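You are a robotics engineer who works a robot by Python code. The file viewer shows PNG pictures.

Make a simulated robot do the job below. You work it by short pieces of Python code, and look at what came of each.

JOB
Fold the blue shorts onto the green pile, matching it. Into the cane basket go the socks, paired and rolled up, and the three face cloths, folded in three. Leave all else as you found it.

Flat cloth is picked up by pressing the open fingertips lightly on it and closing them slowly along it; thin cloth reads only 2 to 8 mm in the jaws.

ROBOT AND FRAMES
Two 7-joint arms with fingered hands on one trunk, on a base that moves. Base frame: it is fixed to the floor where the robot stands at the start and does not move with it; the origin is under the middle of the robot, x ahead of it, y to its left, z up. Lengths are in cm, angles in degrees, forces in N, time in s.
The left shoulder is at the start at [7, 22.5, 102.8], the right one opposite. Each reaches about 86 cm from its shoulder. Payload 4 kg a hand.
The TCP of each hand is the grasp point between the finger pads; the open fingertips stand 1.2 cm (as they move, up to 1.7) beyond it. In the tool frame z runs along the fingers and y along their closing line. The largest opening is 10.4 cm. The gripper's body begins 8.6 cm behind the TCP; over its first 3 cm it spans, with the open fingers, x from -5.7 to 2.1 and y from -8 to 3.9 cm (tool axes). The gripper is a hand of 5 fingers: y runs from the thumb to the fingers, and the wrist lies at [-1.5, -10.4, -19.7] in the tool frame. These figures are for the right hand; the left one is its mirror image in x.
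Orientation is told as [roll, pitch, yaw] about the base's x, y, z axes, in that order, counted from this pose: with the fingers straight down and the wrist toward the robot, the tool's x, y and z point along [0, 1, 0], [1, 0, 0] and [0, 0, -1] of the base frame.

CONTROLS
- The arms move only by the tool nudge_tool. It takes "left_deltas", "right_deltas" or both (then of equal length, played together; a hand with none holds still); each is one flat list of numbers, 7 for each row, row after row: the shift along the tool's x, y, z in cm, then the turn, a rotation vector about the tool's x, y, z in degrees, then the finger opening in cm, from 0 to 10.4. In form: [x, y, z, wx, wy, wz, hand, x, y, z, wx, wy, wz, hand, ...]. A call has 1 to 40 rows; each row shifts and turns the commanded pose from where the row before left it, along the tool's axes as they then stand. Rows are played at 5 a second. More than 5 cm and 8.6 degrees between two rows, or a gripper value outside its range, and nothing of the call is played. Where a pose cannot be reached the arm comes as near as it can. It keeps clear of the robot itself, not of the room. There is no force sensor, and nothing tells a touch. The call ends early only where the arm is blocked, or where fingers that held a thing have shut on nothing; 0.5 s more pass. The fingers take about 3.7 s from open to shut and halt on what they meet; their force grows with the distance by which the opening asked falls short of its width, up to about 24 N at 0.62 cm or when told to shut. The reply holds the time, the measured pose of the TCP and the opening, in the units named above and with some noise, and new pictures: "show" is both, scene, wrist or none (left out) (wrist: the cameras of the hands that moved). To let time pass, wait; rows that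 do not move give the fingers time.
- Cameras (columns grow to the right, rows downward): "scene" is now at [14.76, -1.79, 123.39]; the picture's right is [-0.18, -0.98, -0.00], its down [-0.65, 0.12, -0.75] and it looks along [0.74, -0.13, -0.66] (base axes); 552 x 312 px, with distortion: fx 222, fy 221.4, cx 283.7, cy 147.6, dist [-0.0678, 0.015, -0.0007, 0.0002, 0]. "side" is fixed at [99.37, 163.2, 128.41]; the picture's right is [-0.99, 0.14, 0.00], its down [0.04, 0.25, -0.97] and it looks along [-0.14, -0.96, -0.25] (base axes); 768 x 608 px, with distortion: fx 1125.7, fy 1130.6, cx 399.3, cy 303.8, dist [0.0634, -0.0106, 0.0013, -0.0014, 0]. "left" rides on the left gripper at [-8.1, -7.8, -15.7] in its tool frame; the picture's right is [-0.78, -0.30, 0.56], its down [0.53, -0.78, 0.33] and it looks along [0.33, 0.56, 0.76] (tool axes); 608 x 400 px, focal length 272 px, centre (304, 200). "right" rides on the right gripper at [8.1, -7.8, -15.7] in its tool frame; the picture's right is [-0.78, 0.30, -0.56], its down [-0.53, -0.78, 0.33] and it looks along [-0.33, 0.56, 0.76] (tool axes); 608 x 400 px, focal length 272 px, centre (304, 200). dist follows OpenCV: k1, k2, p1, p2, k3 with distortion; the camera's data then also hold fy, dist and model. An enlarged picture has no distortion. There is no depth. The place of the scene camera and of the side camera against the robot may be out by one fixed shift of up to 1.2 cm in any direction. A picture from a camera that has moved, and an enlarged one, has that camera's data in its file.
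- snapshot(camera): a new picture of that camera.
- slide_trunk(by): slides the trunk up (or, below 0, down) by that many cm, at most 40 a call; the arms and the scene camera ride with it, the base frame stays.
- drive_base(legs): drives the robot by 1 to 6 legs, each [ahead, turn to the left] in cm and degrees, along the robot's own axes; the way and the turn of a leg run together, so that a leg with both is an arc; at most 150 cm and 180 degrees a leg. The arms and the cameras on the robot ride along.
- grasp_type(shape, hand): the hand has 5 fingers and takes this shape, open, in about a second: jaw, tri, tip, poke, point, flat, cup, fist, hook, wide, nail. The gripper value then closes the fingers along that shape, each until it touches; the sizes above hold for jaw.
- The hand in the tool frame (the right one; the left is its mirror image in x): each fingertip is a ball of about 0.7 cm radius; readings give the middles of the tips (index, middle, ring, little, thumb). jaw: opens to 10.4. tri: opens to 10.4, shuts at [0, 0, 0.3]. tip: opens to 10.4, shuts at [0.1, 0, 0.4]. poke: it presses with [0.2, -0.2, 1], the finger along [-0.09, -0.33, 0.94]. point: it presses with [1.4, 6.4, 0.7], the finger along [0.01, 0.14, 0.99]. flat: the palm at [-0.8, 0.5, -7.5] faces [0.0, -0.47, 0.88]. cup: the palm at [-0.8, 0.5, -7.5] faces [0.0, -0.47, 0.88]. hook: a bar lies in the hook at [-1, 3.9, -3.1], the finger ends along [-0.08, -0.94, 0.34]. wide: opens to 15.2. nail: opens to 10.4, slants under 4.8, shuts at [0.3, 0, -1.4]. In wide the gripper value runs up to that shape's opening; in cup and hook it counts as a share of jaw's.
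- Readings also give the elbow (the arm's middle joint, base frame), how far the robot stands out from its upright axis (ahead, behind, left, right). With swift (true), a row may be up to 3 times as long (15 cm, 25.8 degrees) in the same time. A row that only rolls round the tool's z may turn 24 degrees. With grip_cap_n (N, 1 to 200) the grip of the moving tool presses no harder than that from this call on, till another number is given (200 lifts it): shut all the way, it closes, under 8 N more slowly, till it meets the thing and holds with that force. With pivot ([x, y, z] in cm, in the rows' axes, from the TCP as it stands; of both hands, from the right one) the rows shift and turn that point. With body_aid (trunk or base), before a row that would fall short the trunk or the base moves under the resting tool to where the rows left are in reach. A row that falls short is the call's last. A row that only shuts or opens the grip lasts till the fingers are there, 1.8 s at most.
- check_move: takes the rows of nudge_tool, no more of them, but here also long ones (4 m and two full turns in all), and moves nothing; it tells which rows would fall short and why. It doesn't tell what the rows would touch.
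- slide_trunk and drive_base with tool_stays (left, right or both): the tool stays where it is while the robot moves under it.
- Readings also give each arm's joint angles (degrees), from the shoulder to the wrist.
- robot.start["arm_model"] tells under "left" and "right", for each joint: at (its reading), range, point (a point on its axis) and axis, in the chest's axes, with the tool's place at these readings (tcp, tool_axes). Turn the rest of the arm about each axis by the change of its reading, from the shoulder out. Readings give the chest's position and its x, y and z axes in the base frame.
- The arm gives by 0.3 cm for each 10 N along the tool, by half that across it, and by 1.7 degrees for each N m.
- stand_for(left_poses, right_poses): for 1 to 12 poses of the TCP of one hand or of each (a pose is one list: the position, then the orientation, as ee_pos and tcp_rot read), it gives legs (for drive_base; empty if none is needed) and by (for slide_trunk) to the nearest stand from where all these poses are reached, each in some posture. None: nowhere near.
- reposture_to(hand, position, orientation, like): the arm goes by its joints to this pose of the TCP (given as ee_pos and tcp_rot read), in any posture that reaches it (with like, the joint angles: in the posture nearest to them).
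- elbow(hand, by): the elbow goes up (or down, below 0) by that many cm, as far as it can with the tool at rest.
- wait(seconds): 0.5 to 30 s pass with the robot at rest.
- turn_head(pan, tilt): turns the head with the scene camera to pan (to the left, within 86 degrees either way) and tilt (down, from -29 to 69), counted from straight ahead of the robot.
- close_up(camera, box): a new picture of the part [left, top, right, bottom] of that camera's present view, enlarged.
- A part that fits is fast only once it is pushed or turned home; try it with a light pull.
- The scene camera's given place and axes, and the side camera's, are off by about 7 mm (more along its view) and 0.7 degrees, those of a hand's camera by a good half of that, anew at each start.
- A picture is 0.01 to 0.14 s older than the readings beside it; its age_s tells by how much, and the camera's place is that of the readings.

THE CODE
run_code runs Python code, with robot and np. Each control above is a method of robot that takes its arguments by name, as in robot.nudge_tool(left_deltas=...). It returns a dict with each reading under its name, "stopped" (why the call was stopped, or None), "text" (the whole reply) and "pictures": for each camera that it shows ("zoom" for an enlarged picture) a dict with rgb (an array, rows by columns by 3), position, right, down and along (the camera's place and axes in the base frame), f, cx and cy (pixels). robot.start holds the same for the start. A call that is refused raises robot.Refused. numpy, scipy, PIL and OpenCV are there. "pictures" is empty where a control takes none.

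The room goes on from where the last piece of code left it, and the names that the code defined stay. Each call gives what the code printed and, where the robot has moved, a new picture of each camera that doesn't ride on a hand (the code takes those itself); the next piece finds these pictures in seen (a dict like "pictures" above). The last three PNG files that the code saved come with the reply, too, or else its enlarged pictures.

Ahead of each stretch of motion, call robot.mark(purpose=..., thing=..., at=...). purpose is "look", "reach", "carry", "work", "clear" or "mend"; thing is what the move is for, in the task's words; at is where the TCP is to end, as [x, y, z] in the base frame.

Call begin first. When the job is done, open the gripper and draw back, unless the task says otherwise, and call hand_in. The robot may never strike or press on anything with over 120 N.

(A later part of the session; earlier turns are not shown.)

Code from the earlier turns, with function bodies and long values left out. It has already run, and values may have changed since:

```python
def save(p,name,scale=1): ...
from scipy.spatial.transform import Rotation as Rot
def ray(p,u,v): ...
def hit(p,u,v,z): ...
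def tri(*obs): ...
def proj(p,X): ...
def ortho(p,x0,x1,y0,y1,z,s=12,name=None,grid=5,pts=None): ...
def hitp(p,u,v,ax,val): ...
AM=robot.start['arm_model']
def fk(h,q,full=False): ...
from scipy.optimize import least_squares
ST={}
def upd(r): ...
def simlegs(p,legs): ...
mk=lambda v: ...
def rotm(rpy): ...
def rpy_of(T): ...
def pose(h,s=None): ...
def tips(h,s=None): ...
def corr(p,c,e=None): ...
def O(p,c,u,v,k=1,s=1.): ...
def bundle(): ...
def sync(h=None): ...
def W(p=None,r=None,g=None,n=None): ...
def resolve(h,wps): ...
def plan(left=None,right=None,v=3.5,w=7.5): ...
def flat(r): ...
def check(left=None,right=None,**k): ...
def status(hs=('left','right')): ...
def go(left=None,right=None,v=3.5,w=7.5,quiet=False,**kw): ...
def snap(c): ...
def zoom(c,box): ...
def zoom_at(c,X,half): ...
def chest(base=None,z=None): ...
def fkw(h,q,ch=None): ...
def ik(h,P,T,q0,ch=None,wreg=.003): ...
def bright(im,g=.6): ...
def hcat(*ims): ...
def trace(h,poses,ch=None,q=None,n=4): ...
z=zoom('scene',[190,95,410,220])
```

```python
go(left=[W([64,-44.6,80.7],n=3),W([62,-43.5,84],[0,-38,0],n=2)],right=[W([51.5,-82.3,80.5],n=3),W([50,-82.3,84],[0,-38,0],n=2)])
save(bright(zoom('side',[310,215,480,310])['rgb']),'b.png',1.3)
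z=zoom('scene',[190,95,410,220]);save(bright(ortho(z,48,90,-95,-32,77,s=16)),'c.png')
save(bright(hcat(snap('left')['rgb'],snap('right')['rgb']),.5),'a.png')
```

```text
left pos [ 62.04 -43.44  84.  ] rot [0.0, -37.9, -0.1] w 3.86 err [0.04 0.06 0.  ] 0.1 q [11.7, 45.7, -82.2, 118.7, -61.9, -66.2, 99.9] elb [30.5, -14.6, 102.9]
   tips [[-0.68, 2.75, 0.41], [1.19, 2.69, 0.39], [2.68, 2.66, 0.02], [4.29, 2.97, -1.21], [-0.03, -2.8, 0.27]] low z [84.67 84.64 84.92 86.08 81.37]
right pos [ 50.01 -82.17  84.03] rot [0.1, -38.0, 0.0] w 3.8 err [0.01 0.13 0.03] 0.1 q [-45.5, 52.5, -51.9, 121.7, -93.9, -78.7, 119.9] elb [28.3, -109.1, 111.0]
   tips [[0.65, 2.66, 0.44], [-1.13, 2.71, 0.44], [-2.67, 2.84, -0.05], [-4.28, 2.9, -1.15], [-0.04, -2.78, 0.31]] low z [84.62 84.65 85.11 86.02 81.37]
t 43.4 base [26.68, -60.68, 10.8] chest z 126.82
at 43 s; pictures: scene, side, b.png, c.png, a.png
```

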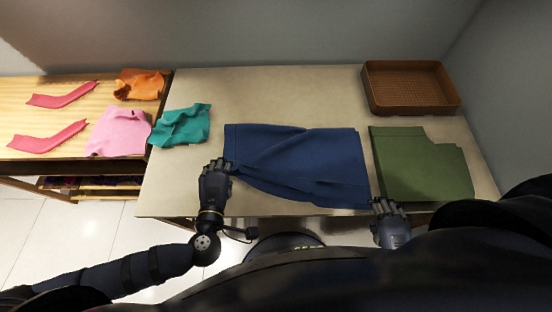

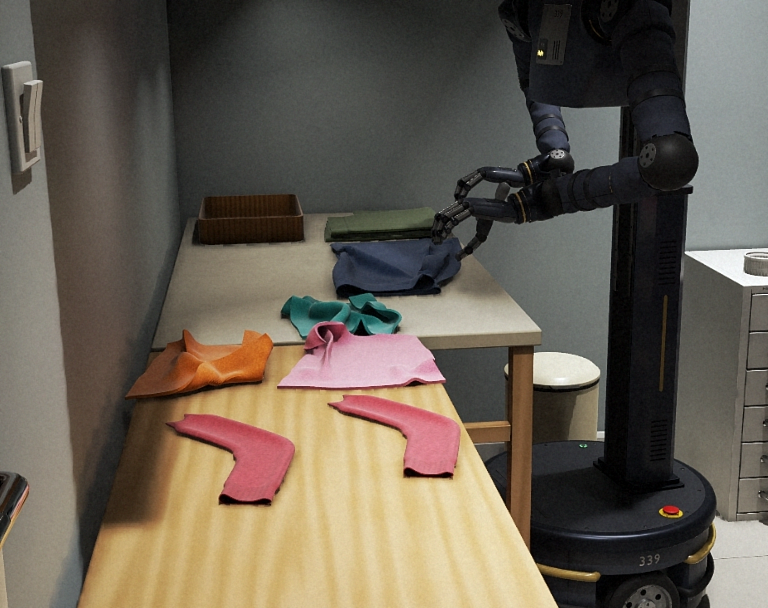

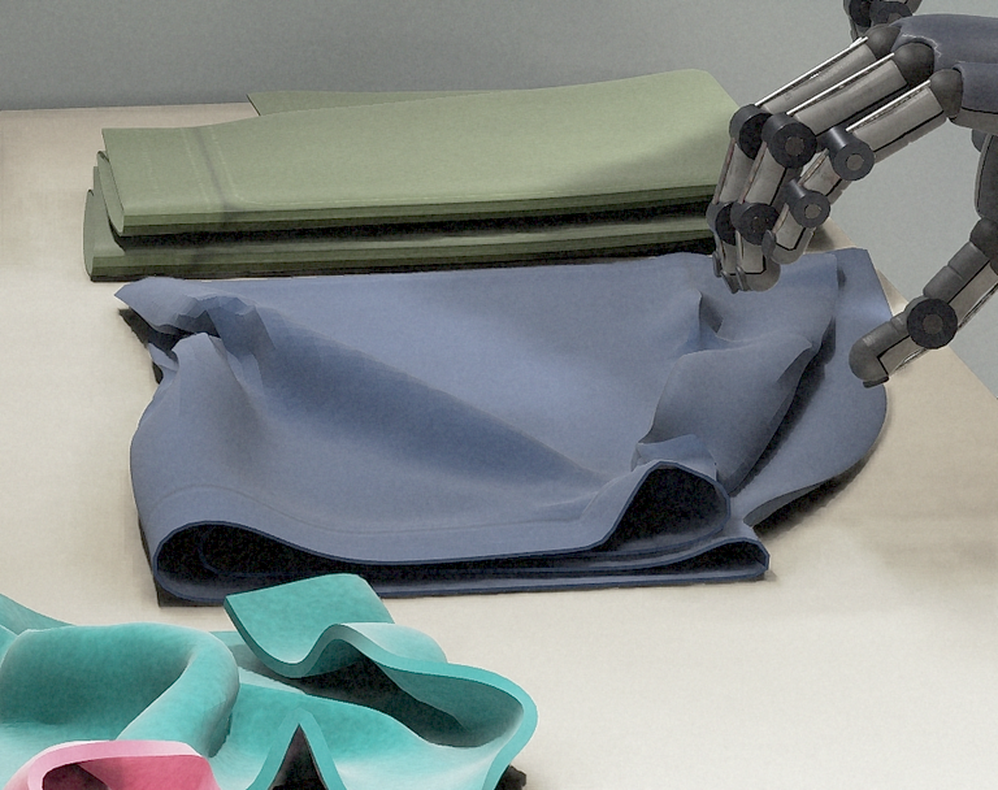

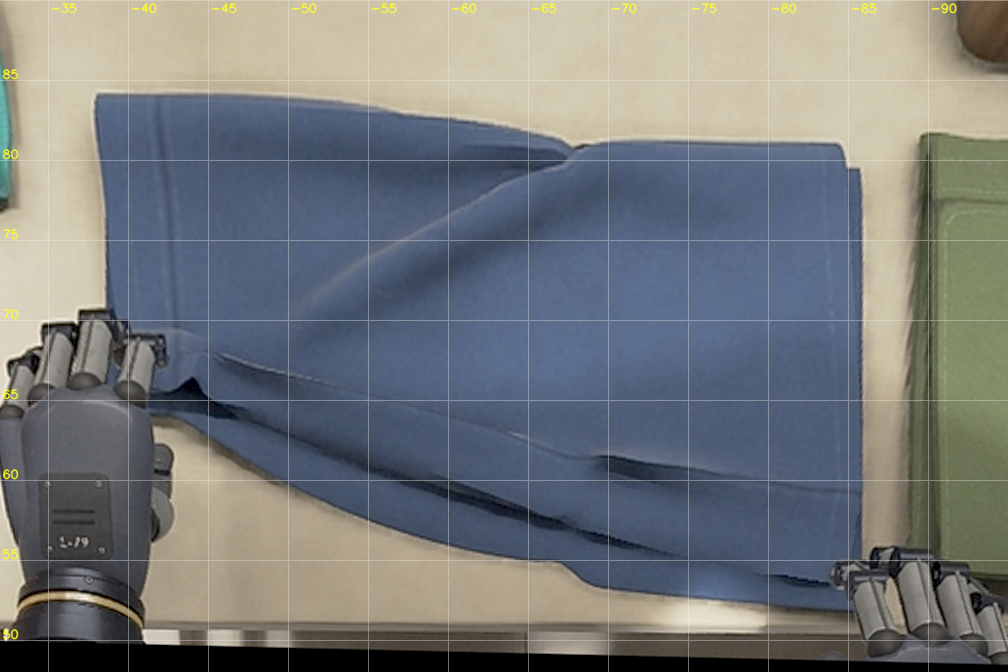

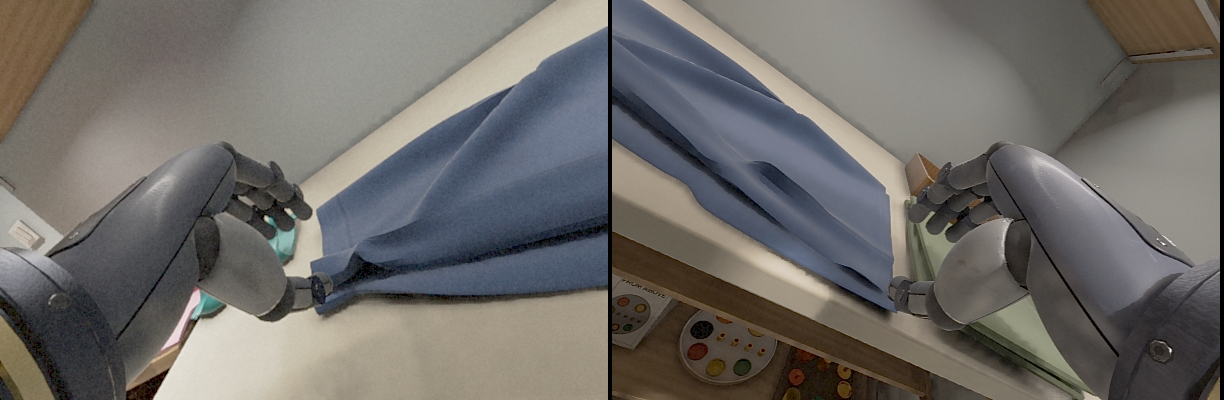

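```python
lw=[W([60,-36,88],[0,-30,-15]),W([58,-26,91],[0,-30,-35]),W([58,-20,92],[0,-30,-50])]
rw=[W([57,-74,88],[0,-25,25],4.4),W([68,-55,87],[0,-8,65]),W([73.5,-40,81],[0,6,90])]
check(left=lw,right=rw)
check(right=rw+[W([73.5,-40,77]),W([73,-50,95],[0,-10,90]),W([73,-70,98],[0,-25,90]),W([73,-88,83],[0,-40,90])],v=4.8,w=8.5)
trace('right',[(w['p'],w['r']) for w in rw]+[([73,-50,95],[0,-10,90]),([73,-70,98],[0,-25,90]),([73,-88,83],[0,-40,90])])
zp=zoom('scene',[350,105,500,215]);save(bright(ortho(zp,48,90,-128,-84,78.5,s=16)),'a.png')
```

```text
16 rows: every row is in reach
left fingertips at the last pose, as now bent (base frame): [[59.2, -22.2, 93.0], [60.5, -21.1, 93.0], [61.6, -19.9, 93.3], [62.6, -18.7, 94.5], [56.6, -18.2, 90.3]]
right fingertips at the last pose, as now bent (base frame): [[73.0, -37.3, 80.4], [74.7, -37.3, 80.4], [76.3, -37.2, 80.8], [77.9, -36.9, 82.0], [73.6, -42.8, 81.0]]
30 rows: every row is in reach
right fingertips at the last pose, as now bent (base frame): [[72.4, -85.6, 84.4], [74.1, -85.6, 84.4], [75.7, -85.8, 84.8], [77.3, -86.5, 85.7], [73.0, -89.9, 80.9]]
right [57, -74, 88] q [-28.  65. -50. 140. -59. -53.  91.] err 0.0 elb [  37. -111.  113.] wr [ 42. -83. 101.]
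right [68, -55, 87] q [ 39.  40. -74. 117.  31. -47.  24.] err 0.0 elb [ 58. -98. 107.] wr [ 64. -67. 105.]
right [73.5, -40, 81] q [ 54.   4. -81.  66.  66. -51. -22.] err 0.0 elb [ 64. -77. 108.] wr [ 75. -48. 102.]
right [73, -50, 95] q [ 55.  32. -70. 102.  76. -50. -21.] err 0.0 elb [ 64. -93. 111.] wr [ 75. -64. 113.]
right [73, -70, 98] q [ 32.  66. -48. 109. 122. -47. -69.] err 0.0 elb [  52. -109.  115.] wr [ 75. -88. 111.]
right [73, -88, 83] q [  13.   56.  -36.   59.  148.  -83. -121.] err 0.0 elb [  49. -107.  108.] wr [  75. -109.   91.]
at 43 s; pictures: scene, side, a.png
```

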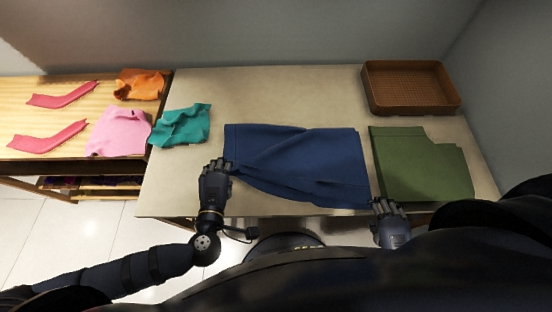

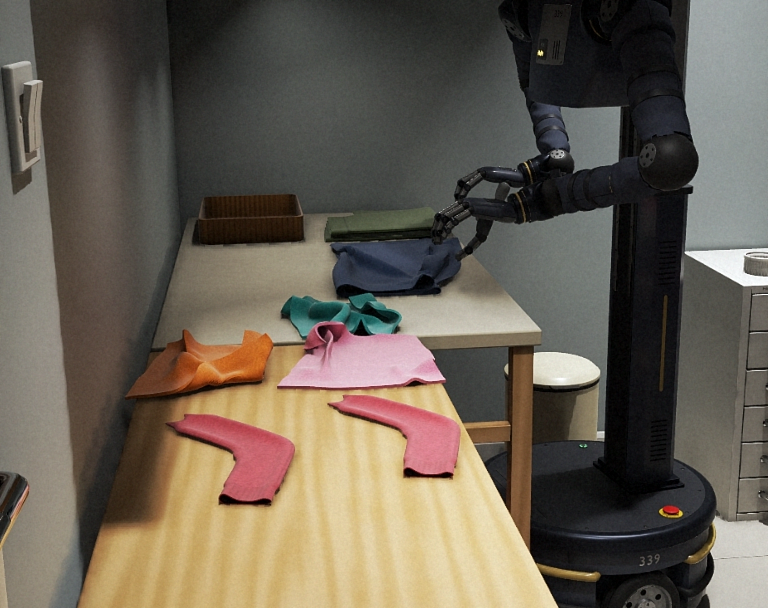

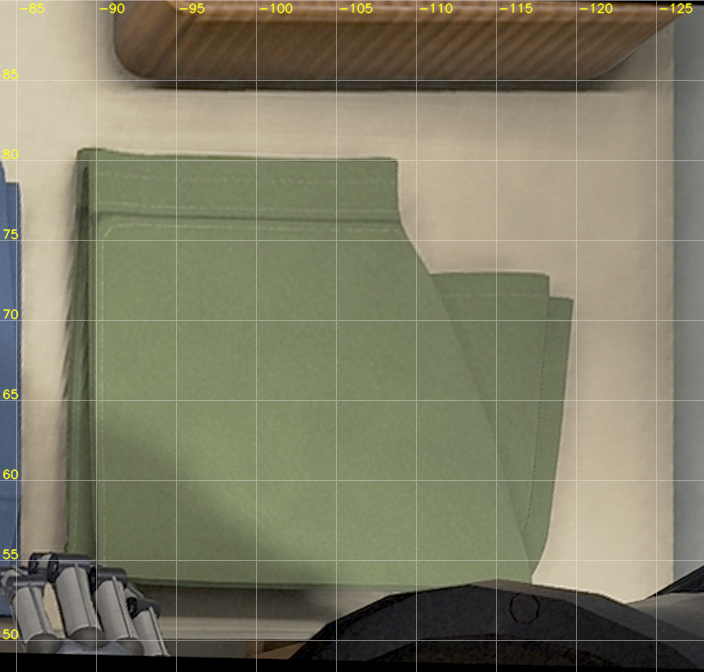

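```python
robot.mark(purpose='reach',thing='blue shorts',at=[73.5,-40,77])
rw=[W([57,-74,88],[0,-25,25],4.8),W([68,-55,87],[0,-8,65]),W([73.3,-40,81.5],[0,6,90])]
go(left=lw,right=rw)
save(bright(ortho(snap('right'),60,88,-54,-28,76.3,s=25,pts=tips('right'))),'a.png')
```

```text
left pos [ 58.09 -19.77  91.91] rot [-0.3, -30.0, -49.7] w 3.86 err [ 0.09  0.23 -0.09] 0.3 q [-30.5, 59.2, 14.5, 100.8, -49.6, 56.3, 90.1] elb [17.6, -10.5, 111.6]
   tips [[-0.68, 2.75, 0.41], [1.19, 2.69, 0.39], [2.68, 2.66, 0.02], [4.29, 2.97, -1.21], [-0.03, -2.8, 0.27]] low z [92.23 92.21 92.51 93.72 89.58]
right pos [ 73.39 -39.89  81.5 ] rot [0.1, 6.0, 90.0] w 4.72 err [0.09 0.11 0.  ] 0.1 q [55.4, 4.1, -82.3, 66.8, 67.1, -51.4, -20.9] elb [64.7, -77.0, 108.2]
   tips [[0.65, 3.12, 0.4], [-1.18, 3.09, 0.4], [-2.67, 3.2, 0.0], [-4.32, 3.41, -1.27], [0.06, -3.24, 0.35]] low z [80.08 80.08 80.46 81.7  80.79]
t 48.7 base [26.68, -60.68, 10.8] chest z 126.77
at 49 s; pictures: scene, side, a.png
```

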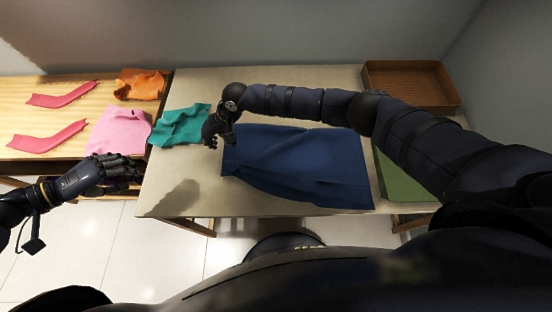

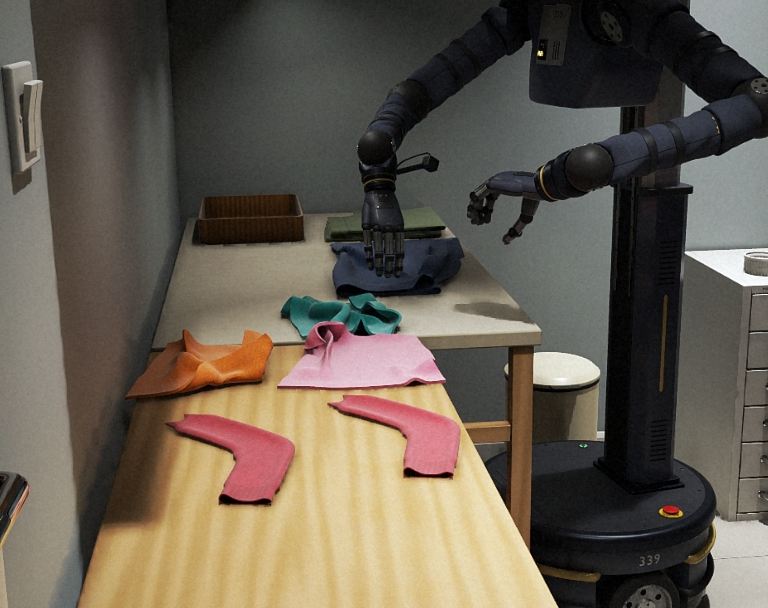

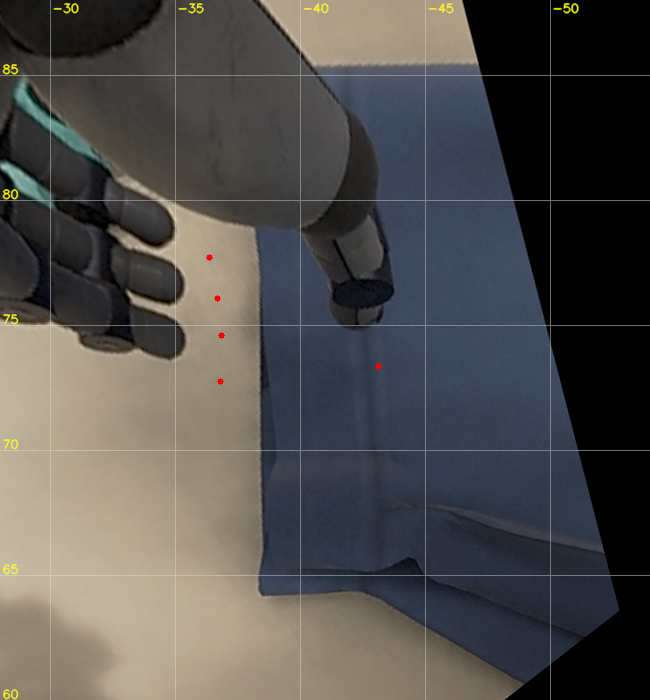

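```python
go(right=[W([73.3,-40.6,78],n=3),W([73.3,-40.6,77.0],n=2)])
save(bright(zoom('side',[325,240,455,320])['rgb']),'b.png')
```

```text
right pos [ 73.38 -40.38  77.47] rot [0.1, 5.4, 90.0] w 4.72 err [0.08 0.22 0.47] 0.6 q [51.8, 2.7, -82.3, 60.6, 67.7, -47.2, -26.6] elb [63.4, -76.4, 106.6]
   tips [[0.64, 2.89, 0.41], [-1.02, 3.03, 0.37], [-2.67, 3.2, 0.0], [-4.32, 3.41, -1.27], [0.05, -3.28, 0.35]] low z [76.09 76.11 76.46 77.71 76.73]
t 50.2 base [26.68, -60.68, 10.8] chest z 126.79
at 50 s; pictures: scene, side, b.png
```

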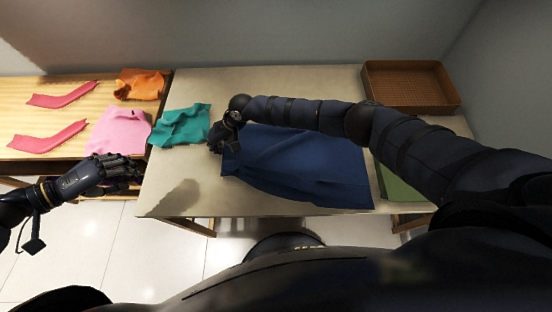

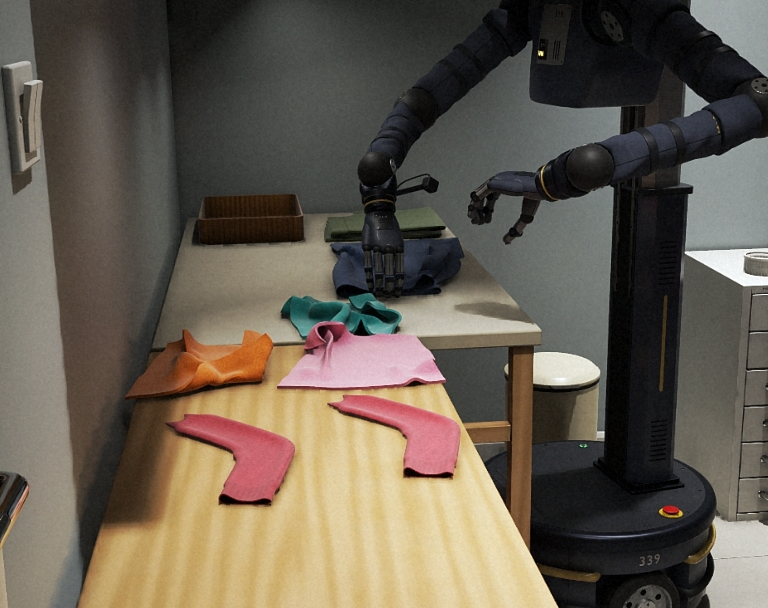

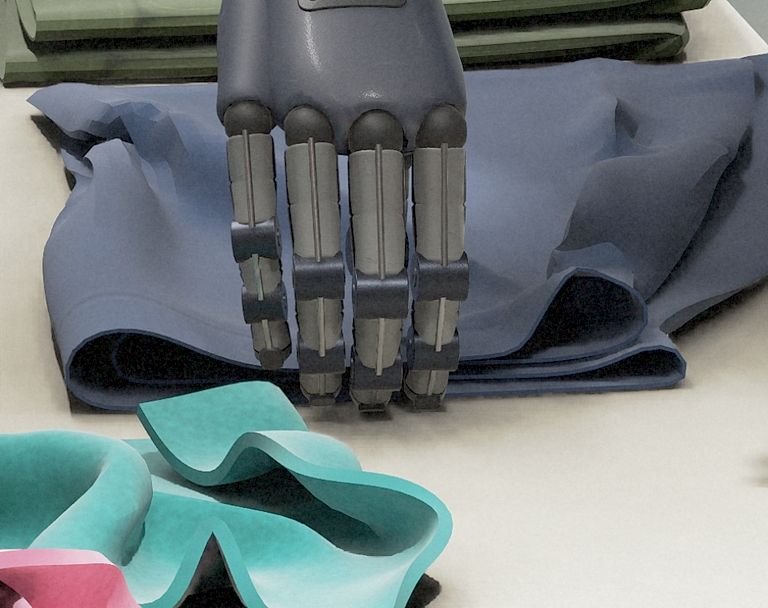

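```python
robot.mark(purpose='work',thing='blue shorts',at=[73,-88,82])
go(right=[W([73.3,-40.8,77.2],g=4.4,n=1),W([73.3,-43.0,76.9],g=0,n=11),W(n=2)])
save(bright(snap('right')['rgb']),'a.png',1.5)
go(right=[W([73.3,-43.5,80],[0,2,90],n=3),W([73.3,-45.5,85],[0,-4,90],n=3)])
save(bright(zoom('side',[315,210,465,320])['rgb']),'b.png')
save(bright(snap('right')['rgb']),'c.png',1.5)
```

```text
right pos [ 73.41 -42.59  77.45] rot [0.0, 5.4, 90.0] w 0.66 err [0.11 0.41 0.55] 0.6 q [51.9, 7.0, -83.3, 65.4, 68.0, -46.7, -25.5] elb [63.8, -78.9, 106.6]
   tips [[0.69, 1.09, 0.36], [-0.96, 1.03, 0.26], [-2.86, 0.7, 0.08], [-4.29, 0.78, -1.17], [0.12, 0.02, -0.12]] low z [76.29 76.39 76.6  77.84 76.87]
t 53.5 base [26.68, -60.68, 10.8] chest z 126.82
right pos [ 73.37 -45.55  85.03] rot [-0.2, -3.8, 90.0] w 0.17 err [ 0.07 -0.05  0.03] 0.3 q [53.2, 20.2, -79.0, 85.1, 70.5, -45.6, -22.8] elb [64.6, -86.3, 108.2]
   tips [[0.92, 0.68, 0.33], [-1.22, 0.69, 0.28], [-2.78, 0.46, 0.17], [-4.31, 0.45, -1.23], [-0.05, 0.59, -0.17]] low z [84.04 84.1  84.2  85.6  84.54]
t 55.1 base [26.68, -60.68, 10.8] chest z 126.88
at 56 s; pictures: scene, side, a.png, b.png, c.png
```

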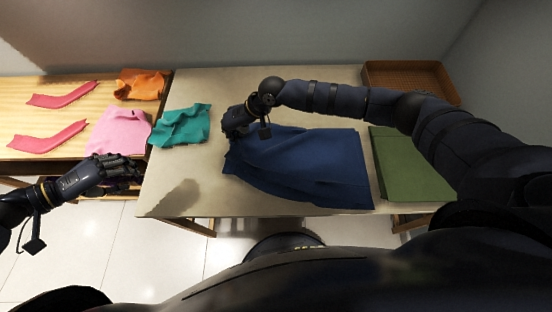

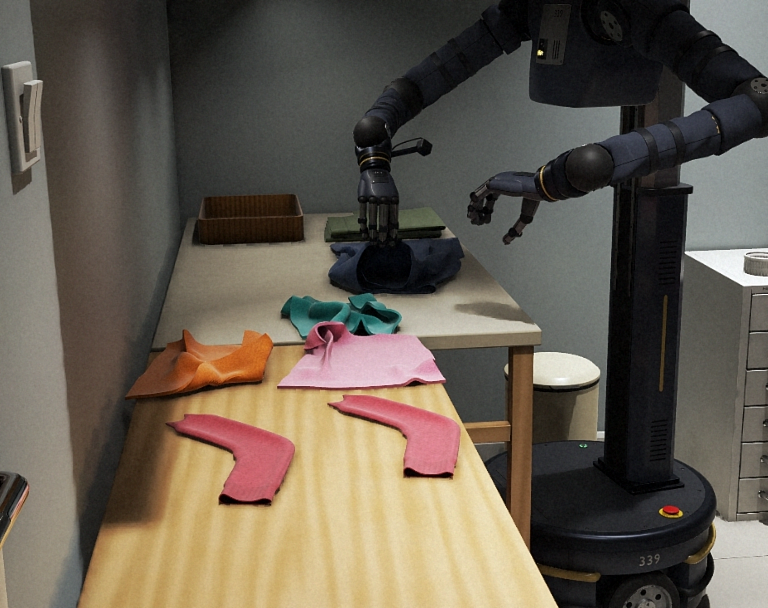

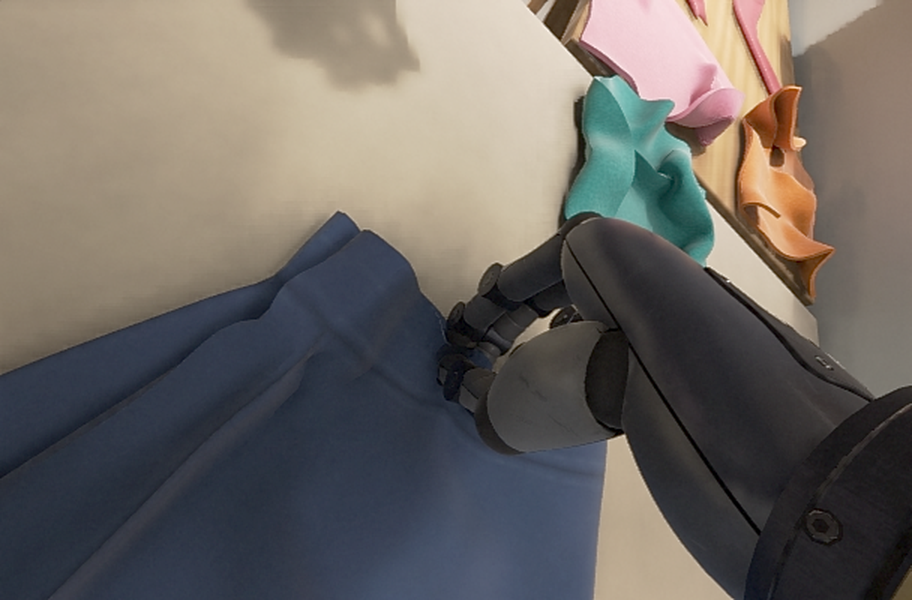

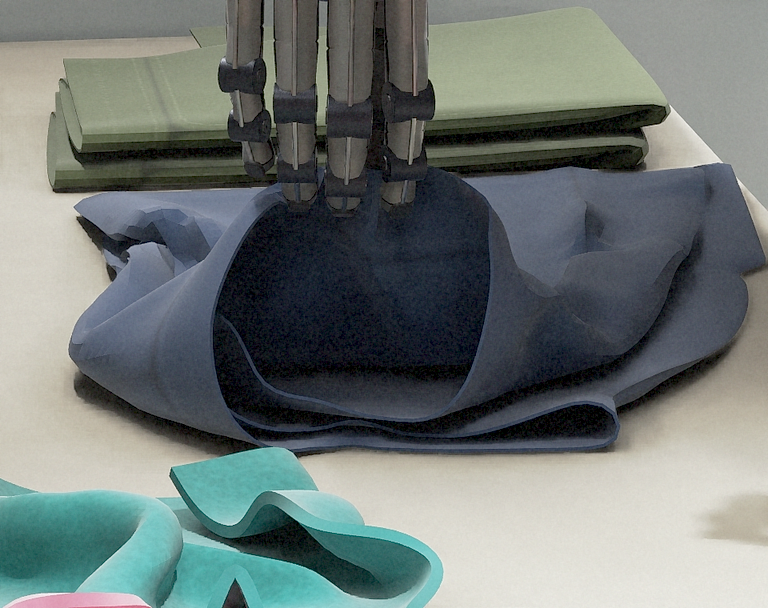

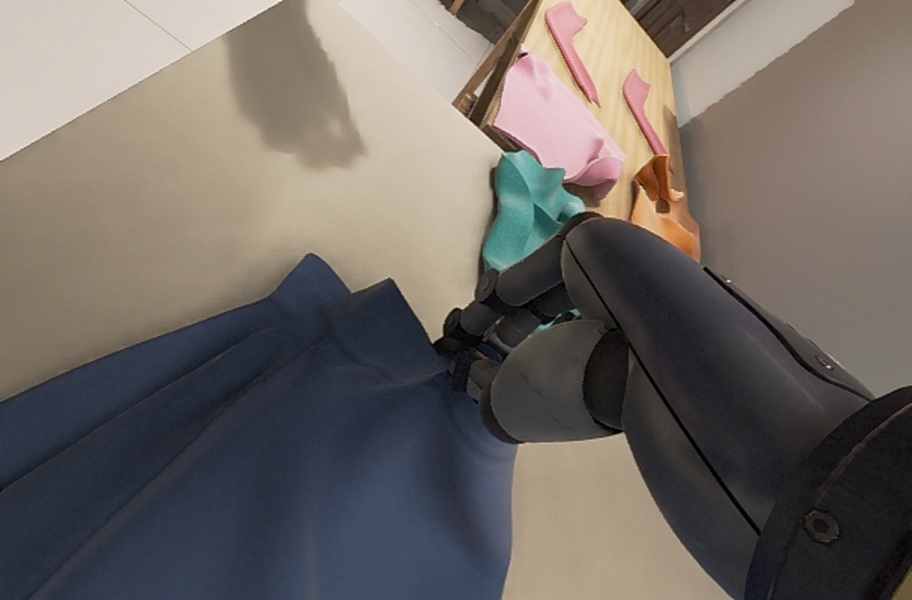

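```python
robot.mark(purpose='mend',thing='blue shorts',at=[73,-39.5,78.3])
go(right=[W([73.2,-42,80.5],[0,4,90],n=3),W([73,-39.8,78.4],[0,6,90],n=3),W([73,-38.8,78.9],g=3.6,n=5),W([76,-38,83],g=4.8,n=3)])
save(bright(zoom('side',[320,235,460,320])['rgb']),'b.png',1.4)
save(bright(ortho(snap('right'),60,88,-54,-28,76.5,s=25,pts=tips('right'))),'a.png')
```

```text
right pos [ 76.11 -37.93  83.05] rot [0.1, 5.9, 90.0] w 4.69 err [0.11 0.07 0.05] 0.1 q [57.7, -0.9, -79.7, 57.4, 71.0, -52.7, -27.1] elb [64.9, -74.0, 109.6]
   tips [[0.58, 3.07, 0.33], [-1.14, 3.08, 0.34], [-2.83, 3.19, 0.0], [-4.3, 3.4, -1.21], [0.06, -3.09, 0.27]] low z [81.71 81.69 82.02 83.2  82.4 ]
t 59.1 base [26.68, -60.68, 10.8] chest z 126.88
at 59 s; pictures: scene, side, b.png, a.png
```

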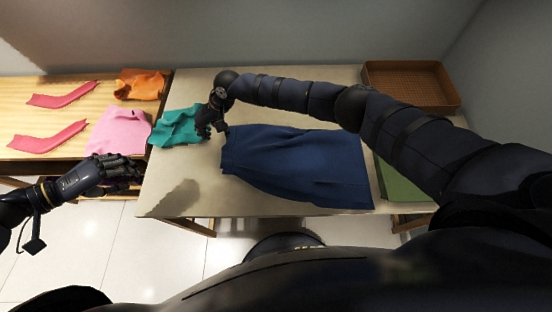

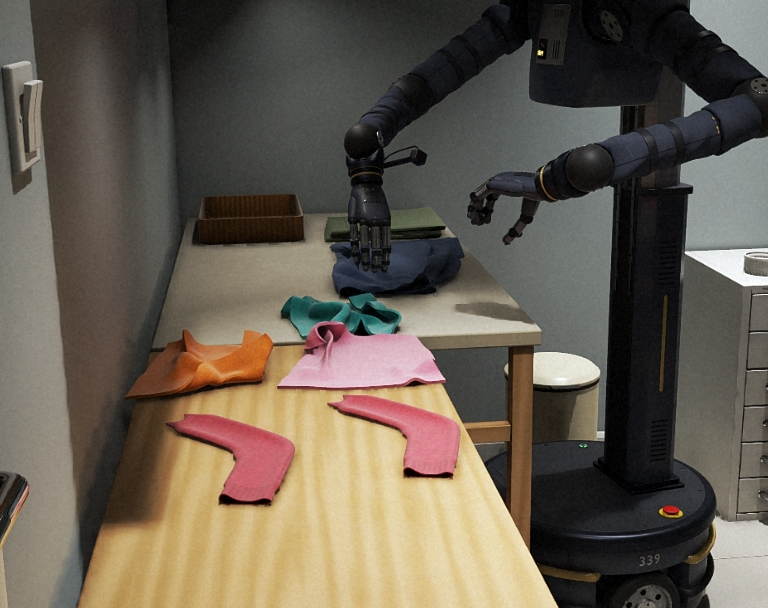

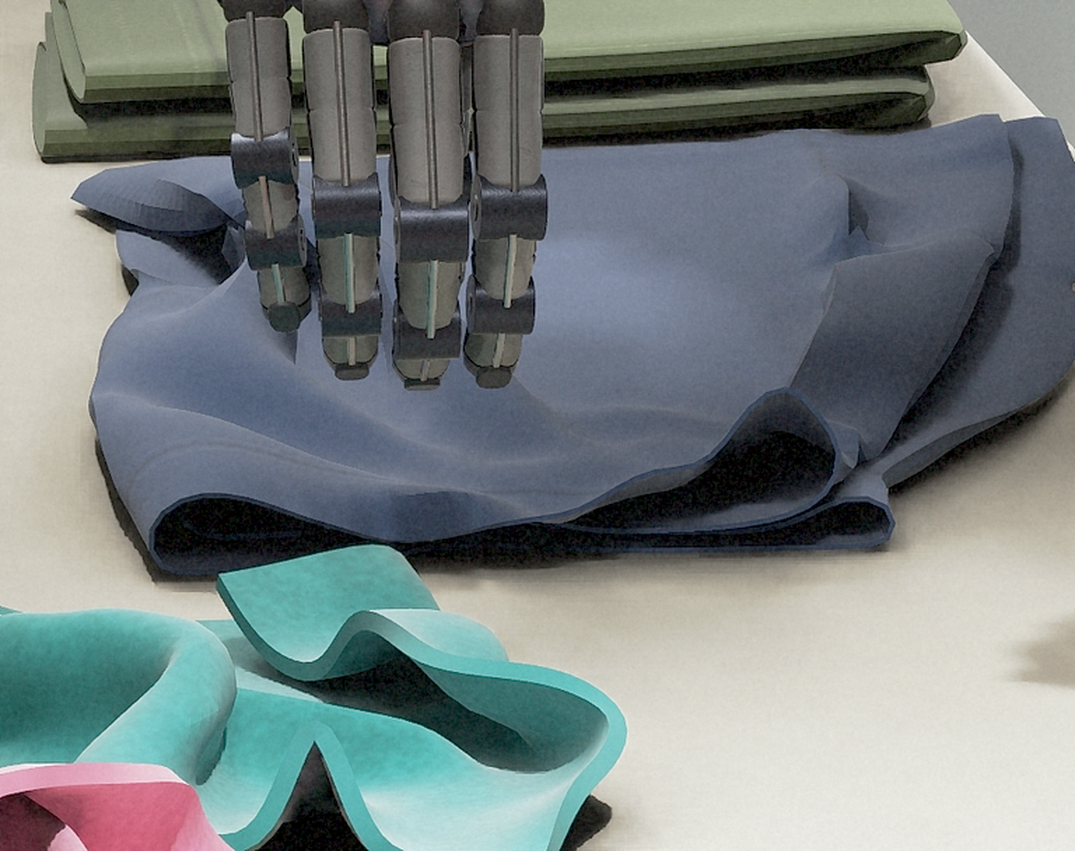

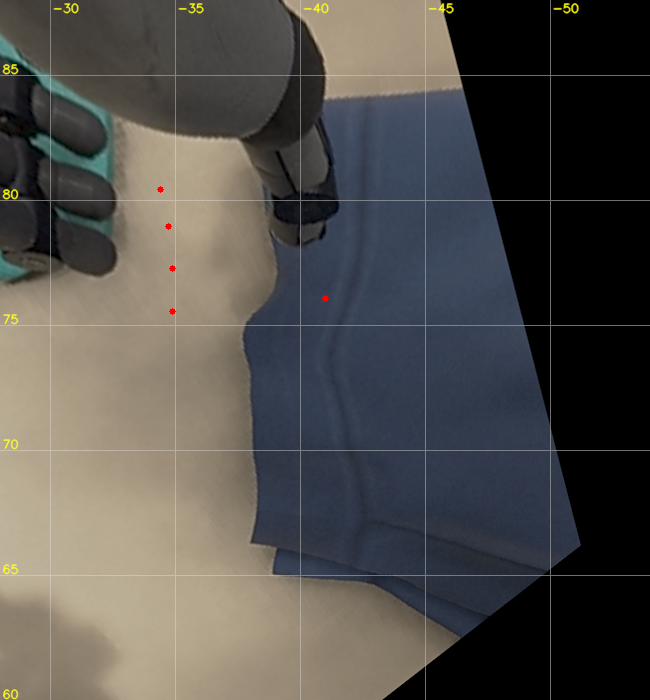

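```python
for z in (112,116):
    ch=chest(ST['robot x, y, heading'],z);print(z)
    trace('right',[([80.5,-40,78],[0,0,90]),([80.5,-45,87],[0,-5,90]),([80.5,-65,100],[0,-15,90]),([80,-90,83],[0,-30,90])],ch)
    trace('left',[([69,-34,82],[0,-30,-90]),([69,-41,79],[0,-30,-90]),([68,-65,100],[0,-10,-90]),([68,-90,83],[0,10,-90])],ch)
    trace('left',[([69,-34,82],[0,-30,-90]),([69,-41,79],[0,-30,-90]),([68,-65,100],[0,-10,-90]),([68,-90,83],[0,10,-90])],ch,q=np.array([20,60,-40,100,100,-50,-60.]))
zb2=zoom('scene',[345,45,475,125]);save(bright(ortho(zb2,80,120,-130,-85,83.5,s=16)),'a.png')
zs2=zoom('side',[185,180,325,260]);save(bright(zs2['rgb']),'b.png');save(bright(zb2['rgb']),'c.png',2)
```

```text
112
right [80.5, -40, 78] q [ 64.   7. -72.  66.  78. -58. -29.] err 0.0 elb [ 67. -78.  98.] wr [ 82. -50.  98.]
right [80.5, -45, 87] q [ 67.  19. -67.  82.  83. -63. -25.] err 0.0 elb [ 69. -85. 100.] wr [ 82. -57. 106.]
right [80.5, -65, 100] q [ 65.  50. -48.  99. 108. -72. -36.] err 0.0 elb [  63. -101.  104.] wr [ 82. -80. 116.]
right [80, -90, 83] q [ 27.  68. -33.  71. 140. -82. -97.] err 0.0 elb [  51. -110.  101.] wr [  82. -109.   95.]
left [69, -34, 82] q [ 31.  42. -27.  84. -65.  88.  99.] err 0.0 elb [ 40. -14.  91.] wr [ 71. -15.  94.]
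left [69, -41, 79] q [ 28.  36. -31.  88. -71.  80. 101.] err 0.0 elb [ 40. -16.  89.] wr [ 71. -22.  91.]
left [68, -65, 100] q [ 64.   7. -50. 103. -96.  84. 163.] err 0.0 elb [ 59. -29.  99.] wr [ 70. -51. 118.]
left [68, -90, 83] q [  74.  -20.  -90.   71. -102.   56.  169.] err 6.79 elb [ 60. -45. 103.] wr [ 68. -75. 103.]
left [69, -34, 82] q [ 28.  37. -19.  84. 109. -93. -79.] err 0.0 elb [ 40. -16.  89.] wr [ 71. -15.  94.]
left [69, -41, 79] q [ 25.  31. -24.  88. 103. -86. -77.] err 0.0 elb [ 40. -19.  87.] wr [ 71. -22.  91.]
left [68, -65, 100] q [ 60.   3. -44. 103.  79. -91. -18.] err 0.0 elb [ 58. -32.  97.] wr [ 70. -51. 118.]
left [68, -90, 83] q [ 74. -20. -90.  71.  78. -56. -10.] err 6.78 elb [ 60. -45. 104.] wr [ 67. -75. 103.]
116
right [80.5, -40, 78] q [ 61.   6. -73.  61.  78. -55. -33.] err 0.0 elb [ 67. -77. 100.] wr [ 82. -50.  98.]
right [80.5, -45, 87] q [ 64.  18. -68.  80.  82. -59. -28.] err 0.0 elb [ 68. -85. 103.] wr [ 82. -57. 106.]
right [80.5, -65, 100] q [ 61.  51. -50. 100. 107. -68. -40.] err 0.0 elb [  62. -102.  107.] wr [ 82. -80. 116.]
right [80, -90, 83] q [  27.   64.  -35.   66.  139.  -82. -102.] err 0.0 elb [  52. -109.  103.] wr [  82. -109.   95.]
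left [69, -34, 82] q [ 29.  40. -29.  80. -67.  88.  93.] err 0.0 elb [ 39. -15.  94.] wr [ 71. -15.  94.]
left [69, -41, 79] q [ 27.  34. -33.  83. -72.  80.  95.] err 0.0 elb [ 40. -17.  92.] wr [ 71. -22.  91.]
left [68, -65, 100] q [  58.    7.  -50.  104. -101.   83.  160.] err 0.0 elb [ 57. -29. 100.] wr [ 70. -51. 118.]
left [68, -90, 83] q [  67.  -20.  -90.   69. -108.   56.  168.] err 6.84 elb [ 59. -45. 104.] wr [ 67. -75. 103.]
left [69, -34, 82] q [ 27.  36. -22.  80. 108. -92. -85.] err 0.0 elb [ 39. -16.  93.] wr [ 71. -15.  94.]
left [69, -41, 79] q [ 24.  30. -26.  83. 103. -85. -83.] err 0.0 elb [ 40. -19.  90.] wr [ 71. -22.  91.]
left [68, -65, 100] q [ 54.   4. -45. 104.  75. -89. -22.] err 0.0 elb [ 56. -31.  98.] wr [ 70. -51. 118.]
left [68, -90, 83] q [ 67. -20. -90.  69.  72. -55. -12.] err 6.85 elb [ 59. -45. 104.] wr [ 67. -75. 103.]
at 59 s; pictures: a.png, b.png, c.png
```

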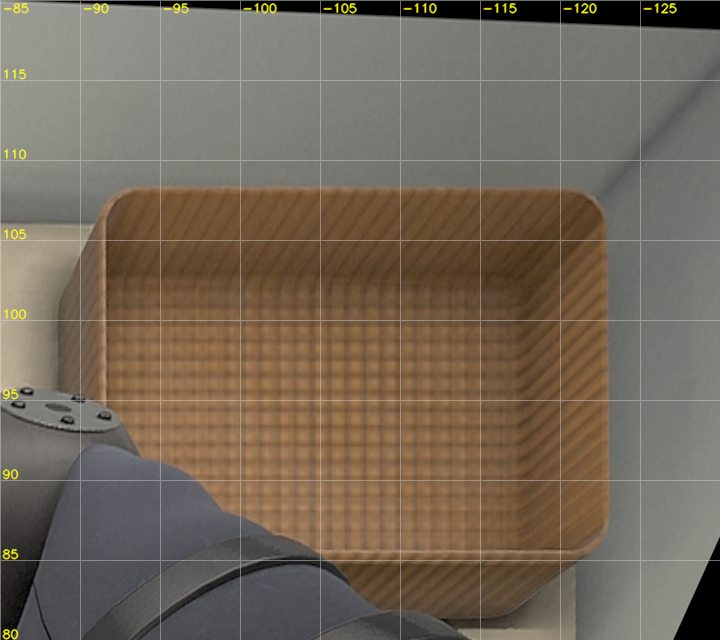

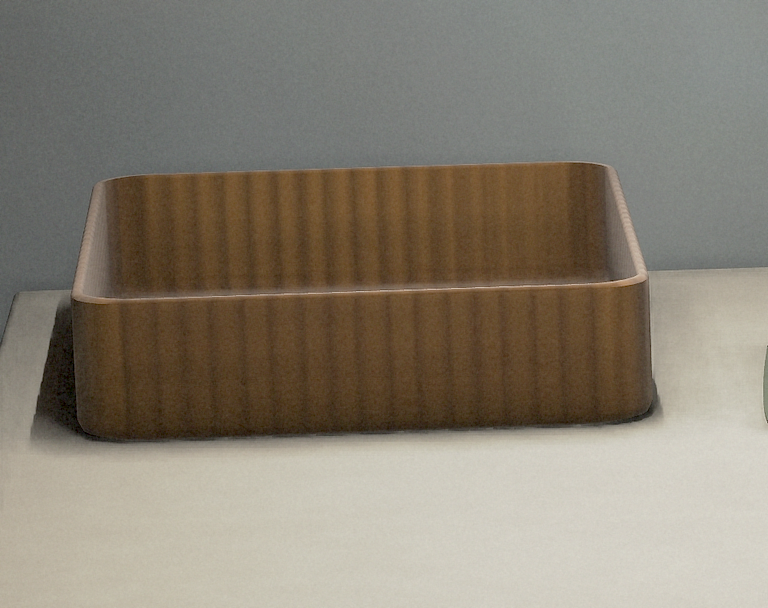

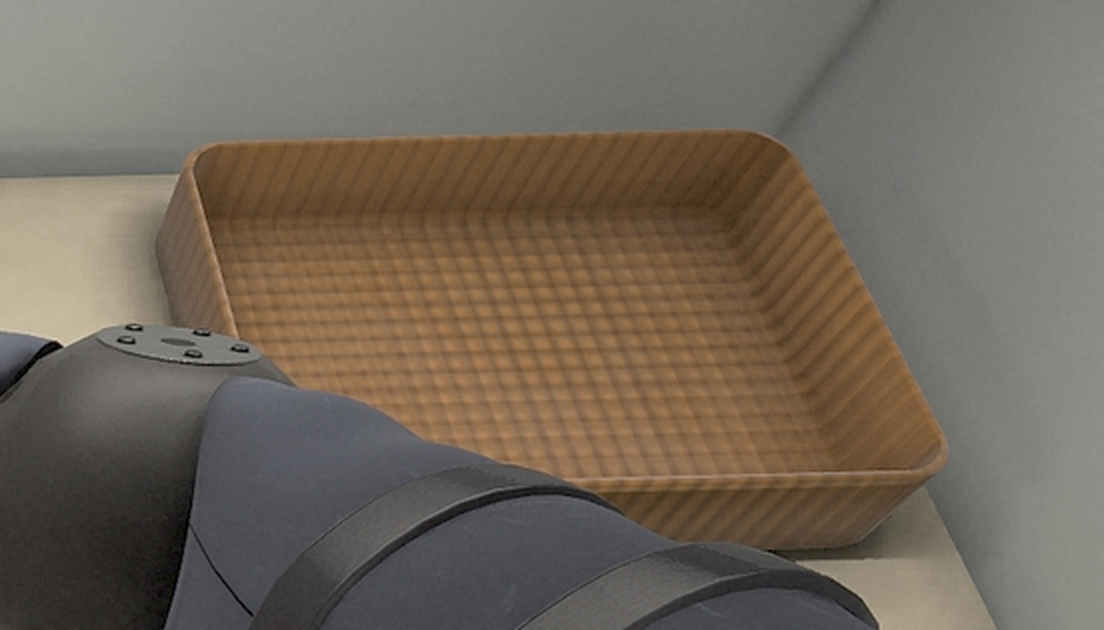

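```python
def feas(h,poses,ch,q):
    worst=0;mm=999;rg=np.array(AM[h]['range'])
    for p,r in poses:
        q,e=ik(h,np.array(p,float),r,q,ch);worst=max(worst,e)
        m=np.minimum(q-rg[:,0],rg[:,1]-q);m[3]=min(m[3],q[3]-15);mm=min(mm,m.min())
    return round(worst,1),round(mm)
RP=[([80.5,-40,78],[0,0,90]),([80.5,-45,87],[0,-5,90]),([80.5,-65,100],[0,-15,90]),([80,-80,95],[0,-20,90]),([79,-90,83],[0,-25,90])]
LP=[([69,-34,82],[0,-30,-90]),([69,-41,79],[0,-30,-90]),([68,-65,100],[0,-10,-90]),([68,-80,95],[0,0,-90]),([68,-90,83],[0,5,-90])]
for a in (0,5):
  for t in (-15,-22,-30):
    for z in (112,118):
        b=simlegs(ST['robot x, y, heading'],[[a,t]]);ch=chest(b,z)
        print(a,t,z,b.round(1),feas('right',RP,ch,np.array(ST['right_joint angles'])),feas('left',LP,ch,np.array([20,60,-40,100,100,-50,-60.])))
```

```text
0 -15 112 [ 26.7 -60.7  -4.2] (0.0, 4) (0.0, 7)
0 -15 118 [ 26.7 -60.7  -4.2] (0.6, 3) (0.0, 6)
0 -22 112 [ 26.7 -60.7 -11.2] (3.0, 3) (0.0, 12)
0 -22 118 [ 26.7 -60.7 -11.2] (3.9, 3) (0.0, 12)
0 -30 112 [ 26.7 -60.7 -19.2] (7.2, 3) (0.0, 9)
0 -30 118 [ 26.7 -60.7 -19.2] (7.9, 3) (0.0, 13)
5 -15 112 [ 31.7 -60.4  -4.2] (0.0, 12) (0.0, 6)
5 -15 118 [ 31.7 -60.4  -4.2] (0.0, 10) (0.0, 6)
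5 -22 112 [ 31.6 -60.7 -11.2] (0.6, 3) (0.0, 8)
5 -22 118 [ 31.6 -60.7 -11.2] (1.4, 3) (0.0, 10)
5 -30 112 [ 31.6 -61.  -19.2] (5.0, 3) (0.0, 3)
5 -30 118 [ 31.6 -61.  -19.2] (5.7, 3) (0.0, 4)
at 59 s; pictures: none, as the robot has not moved
```

```python
robot.mark(purpose='reach',thing='blue shorts',at=[80.5,-40,77.3])
r=upd(robot.drive_base(legs=[[5,-17]],tool_stays='both'))
r=upd(robot.slide_trunk(by=-12,tool_stays='both'));status();sync()
ql=np.array(ST['left_joint angles'])
q,e=ik('left',np.array([64,-27,88.]),[0,-30,-85],np.array([20,60,-30,100,100,-70,-70.]))
print(q.round(0),e)
for t in np.linspace(0,1,9):
    P,T,pts=fkw('left',ql+(q-ql)*t);print(P.round(0),pts[5].round(0))
check(left=[W([69,-34,82],[0,-30,-90]),W([69,-41,79]),W([68,-65,100],[0,-10,-90]),W([68,-90,83],[0,5,-90])],v=4.8)
```

```text
left pos [ 57.92 -19.69  91.93] rot [0.0, -30.2, -49.9] w 3.86 err [-0.08  0.31 -0.07] 0.2 q [-66.3, 42.3, 63.6, 117.0, -44.5, 66.9, 99.5] elb [17.4, -14.21, 104.8]
   tips [[-0.68, 2.75, 0.41], [1.19, 2.69, 0.39], [2.68, 2.66, 0.02], [4.29, 2.97, -1.21], [-0.03, -2.8, 0.27]] low z [92.26 92.25 92.55 93.77 89.59]
right pos [ 75.96 -37.83  83.1 ] rot [0.0, 6.0, 90.3] w 4.69 err [-0.04  0.17  0.1 ] 0.3 q [66.7, -12.1, -78.9, 64.5, 73.0, -64.5, -20.3] elb [66.3, -75.09, 102.7]
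   tips [[0.58, 3.07, 0.33], [-1.14, 3.08, 0.34], [-2.83, 3.19, 0.0], [-4.3, 3.4, -1.21], [0.06, -3.09, 0.27]] low z [81.75 81.74 82.07 83.25 82.45]
t 64.4 base [30.33, -60.64, -1.3] chest z 114.92
[-19.  50.  28. 104. 121. -94. -79.] 0.0026578814560661366
[ 58. -20.  92.] [ 47.  -4. 104.]
[ 67. -17.  99.] [ 49.  -4. 102.]
[ 72. -10. 102.] [ 50.  -5. 101.]
[ 75.  -3. 100.] [ 53.  -5. 100.]
[75. -0. 93.] [ 55.  -6. 100.]
[75. -4. 86.] [57. -6. 99.]
[ 73. -12.  82.] [59. -7. 99.]
[ 69. -21.  83.] [62. -7. 99.]
[ 64. -27.  88.] [ 64.  -8. 100.]
22 rows: left hand would fall short: row 12, 13, 14, 15, 16, 17, 18, 19, 20, 21, 22 (row 12: the arm would meet the other arm; short by 1.1 cm and 1.0 degrees; the last pose is in reach with the trunk moved by -10.0 cm; with body_aid the robot looks for a place from which the rows are in reach)
left fingertips at the last pose, as now bent (base frame): [[67.4, -92.8, 82.4], [69.1, -92.8, 82.4], [70.7, -92.8, 82.8], [72.3, -93.2, 83.9], [68.0, -87.3, 83.0]]
at 64 s; pictures: scene, side
```

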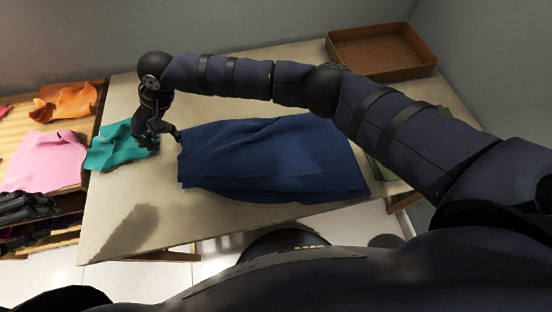

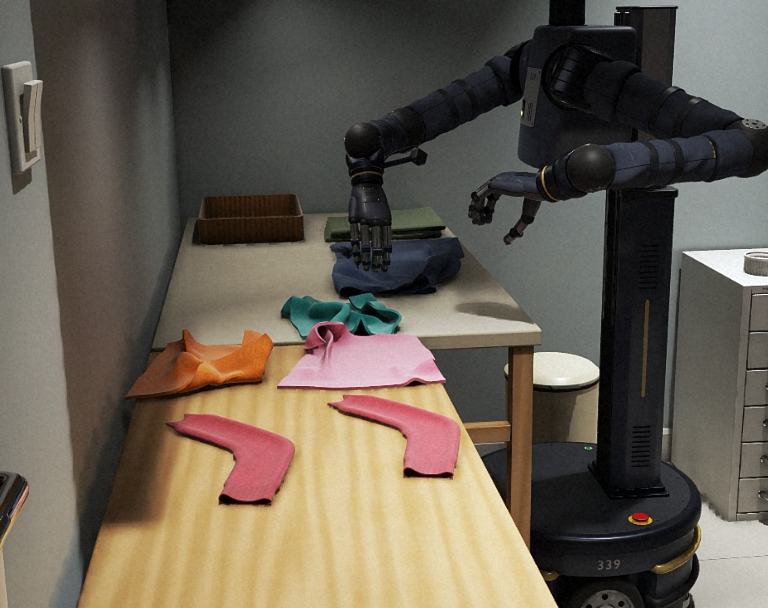

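```python
q,e=ik('left',np.array([64,-24,95.]),[0,-30,-80],np.array([20,60,-25,100,100,-80,-70.]),wreg=.01)
print(q.round(0),e,[fkw('left',ql+(q-ql)*t)[0].round(0).tolist() for t in np.linspace(0,1,9)])
best=None
for j3 in (0,-15,-30):
    qq,e=ik('left',np.array([64,-24,95.]),[0,-30,-80],np.array([30,60,j3,100,110,-90,-70.]));print(qq.round(0),e,min(fkw('left',ql+(qq-ql)*t)[0][2] for t in np.linspace(0,1,17)),fkw('left',qq)[2][3].round(0))
```

```text
[ -12.   47.   40.  106.  121. -103.  -65.] 0.027573881932019657 [[58.0, -20.0, 92.0], [67.0, -16.0, 100.0], [72.0, -8.0, 105.0], [74.0, -0.0, 104.0], [75.0, 2.0, 98.0], [75.0, -2.0, 92.0], [74.0, -10.0, 89.0], [70.0, -19.0, 91.0], [64.0, -24.0, 95.0]]
[  -8.   44.   41.  106.  119. -107.  -63.] 0.001910075352046048 89.19172165807062 [ 37. -14.  92.]
[  -9.   44.   41.  106.  119. -106.  -63.] 0.0022764271556110676 89.18368352221255 [ 36. -14.  92.]
[ -10.   45.   40.  106.  120. -106.  -64.] 0.002650071804171562 89.17636361680528 [ 36. -14.  93.]
at 64 s; pictures: none, as the robot has not moved
```

```python
def ikel(h,P,T,q0,ez,ch=None):
    T=rotm(T) if np.ndim(T)==1 else T
    rg=np.array(AM[h]['range']);q0=np.clip(q0,rg[:,0]+3.1,rg[:,1]-3.1)
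    def f(q):
        p,t,pts=fkw(h,q,ch);return np.r_[p-P,np.degrees(Rot.from_matrix(t.T@T).as_rotvec())*.5,.1*(pts[3][2]-ez),.0005*(q-q0)]
    s=least_squares(f,q0,bounds=(rg[:,0]+3,rg[:,1]-3));return s.x,float(np.linalg.norm(s.fun[:6]))
q,e=ikel('left',np.array([64,-23,95.]),[0,-25,-75],np.array([10,70,-10,100,110,-90,-70.]),102)
print(q.round(0),e,[fkw('left',ql+(q-ql)*t)[0].round(0).tolist() for t in np.linspace(0,1,9)])
if e<.1 and min(fkw('left',ql+(q-ql)*t)[0][2] for t in np.linspace(0,1,17))>87:
    r=upd(robot.reposture_to(hand='left',position=[64,-23,95],orientation=[0,-25,-75],like=q.round(1).tolist()))
    r=upd(robot.drive_base(legs=[[1.5,-5]],tool_stays='right'));sync();status()
    check(left=[W([69,-34,82],[0,-30,-90]),W([69,-41,79]),W([68,-65,100],[0,-10,-90]),W([68,-90,83],[0,5,-90])],right=[W([80.5,-40,78],[0,0,90]),W([80.5,-45,87],[0,-5,90]),W([80.5,-65,100],[0,-15,90]),W([79,-90,83],[0,-25,90])],v=4.8)
```

```text
[-36.  60.  47. 109. 129. -86. -72.] 9.5976644194471e-05 [[58.0, -20.0, 92.0], [67.0, -17.0, 100.0], [72.0, -11.0, 105.0], [75.0, -4.0, 105.0], [76.0, -1.0, 100.0], [75.0, -3.0, 94.0], [73.0, -9.0, 91.0], [69.0, -17.0, 91.0], [64.0, -23.0, 95.0]]
left pos [ 68.39 -26.03  94.98] rot [-0.2, -25.0, -79.7] w 3.86 err [0. 0. 0.] 0.0 q [-33.7, 59.0, 46.6, 108.7, 127.8, -87.2, -70.7] elb [36.6, -9.3, 100.9]
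   tips [[-0.68, 2.75, 0.41], [1.19, 2.69, 0.39], [2.68, 2.66, 0.02], [4.29, 2.97, -1.21], [-0.03, -2.8, 0.27]] low z [95.07 95.06 95.38 96.62 92.85]
right pos [ 75.79 -37.67  83.04] rot [0.1, 6.2, 90.4] w 4.69 err [0. 0. 0.] 0.0 q [66.1, -18.4, -80.0, 61.5, 72.8, -65.0, -21.8] elb [65.5, -74.6, 102.6]
   tips [[0.58, 3.07, 0.33], [-1.14, 3.08, 0.34], [-2.83, 3.19, 0.0], [-4.3, 3.4, -1.21], [0.06, -3.09, 0.27]] low z [81.68 81.67 81.99 83.17 82.41]
t 71.3 base [31.64, -60.83, -6.2] chest z 114.76
21 rows: every row is in reach
left fingertips at the last pose, as now bent (base frame): [[67.5, -92.7, 82.3], [69.2, -92.7, 82.3], [70.8, -92.7, 82.7], [72.4, -93.1, 83.9], [68.1, -87.2, 82.9]]
right fingertips at the last pose, as now bent (base frame): [[78.4, -87.1, 83.9], [80.1, -87.1, 83.9], [81.8, -87.1, 84.3], [83.3, -87.5, 85.5], [79.0, -92.7, 81.4]]
at 71 s; pictures: scene, side
```

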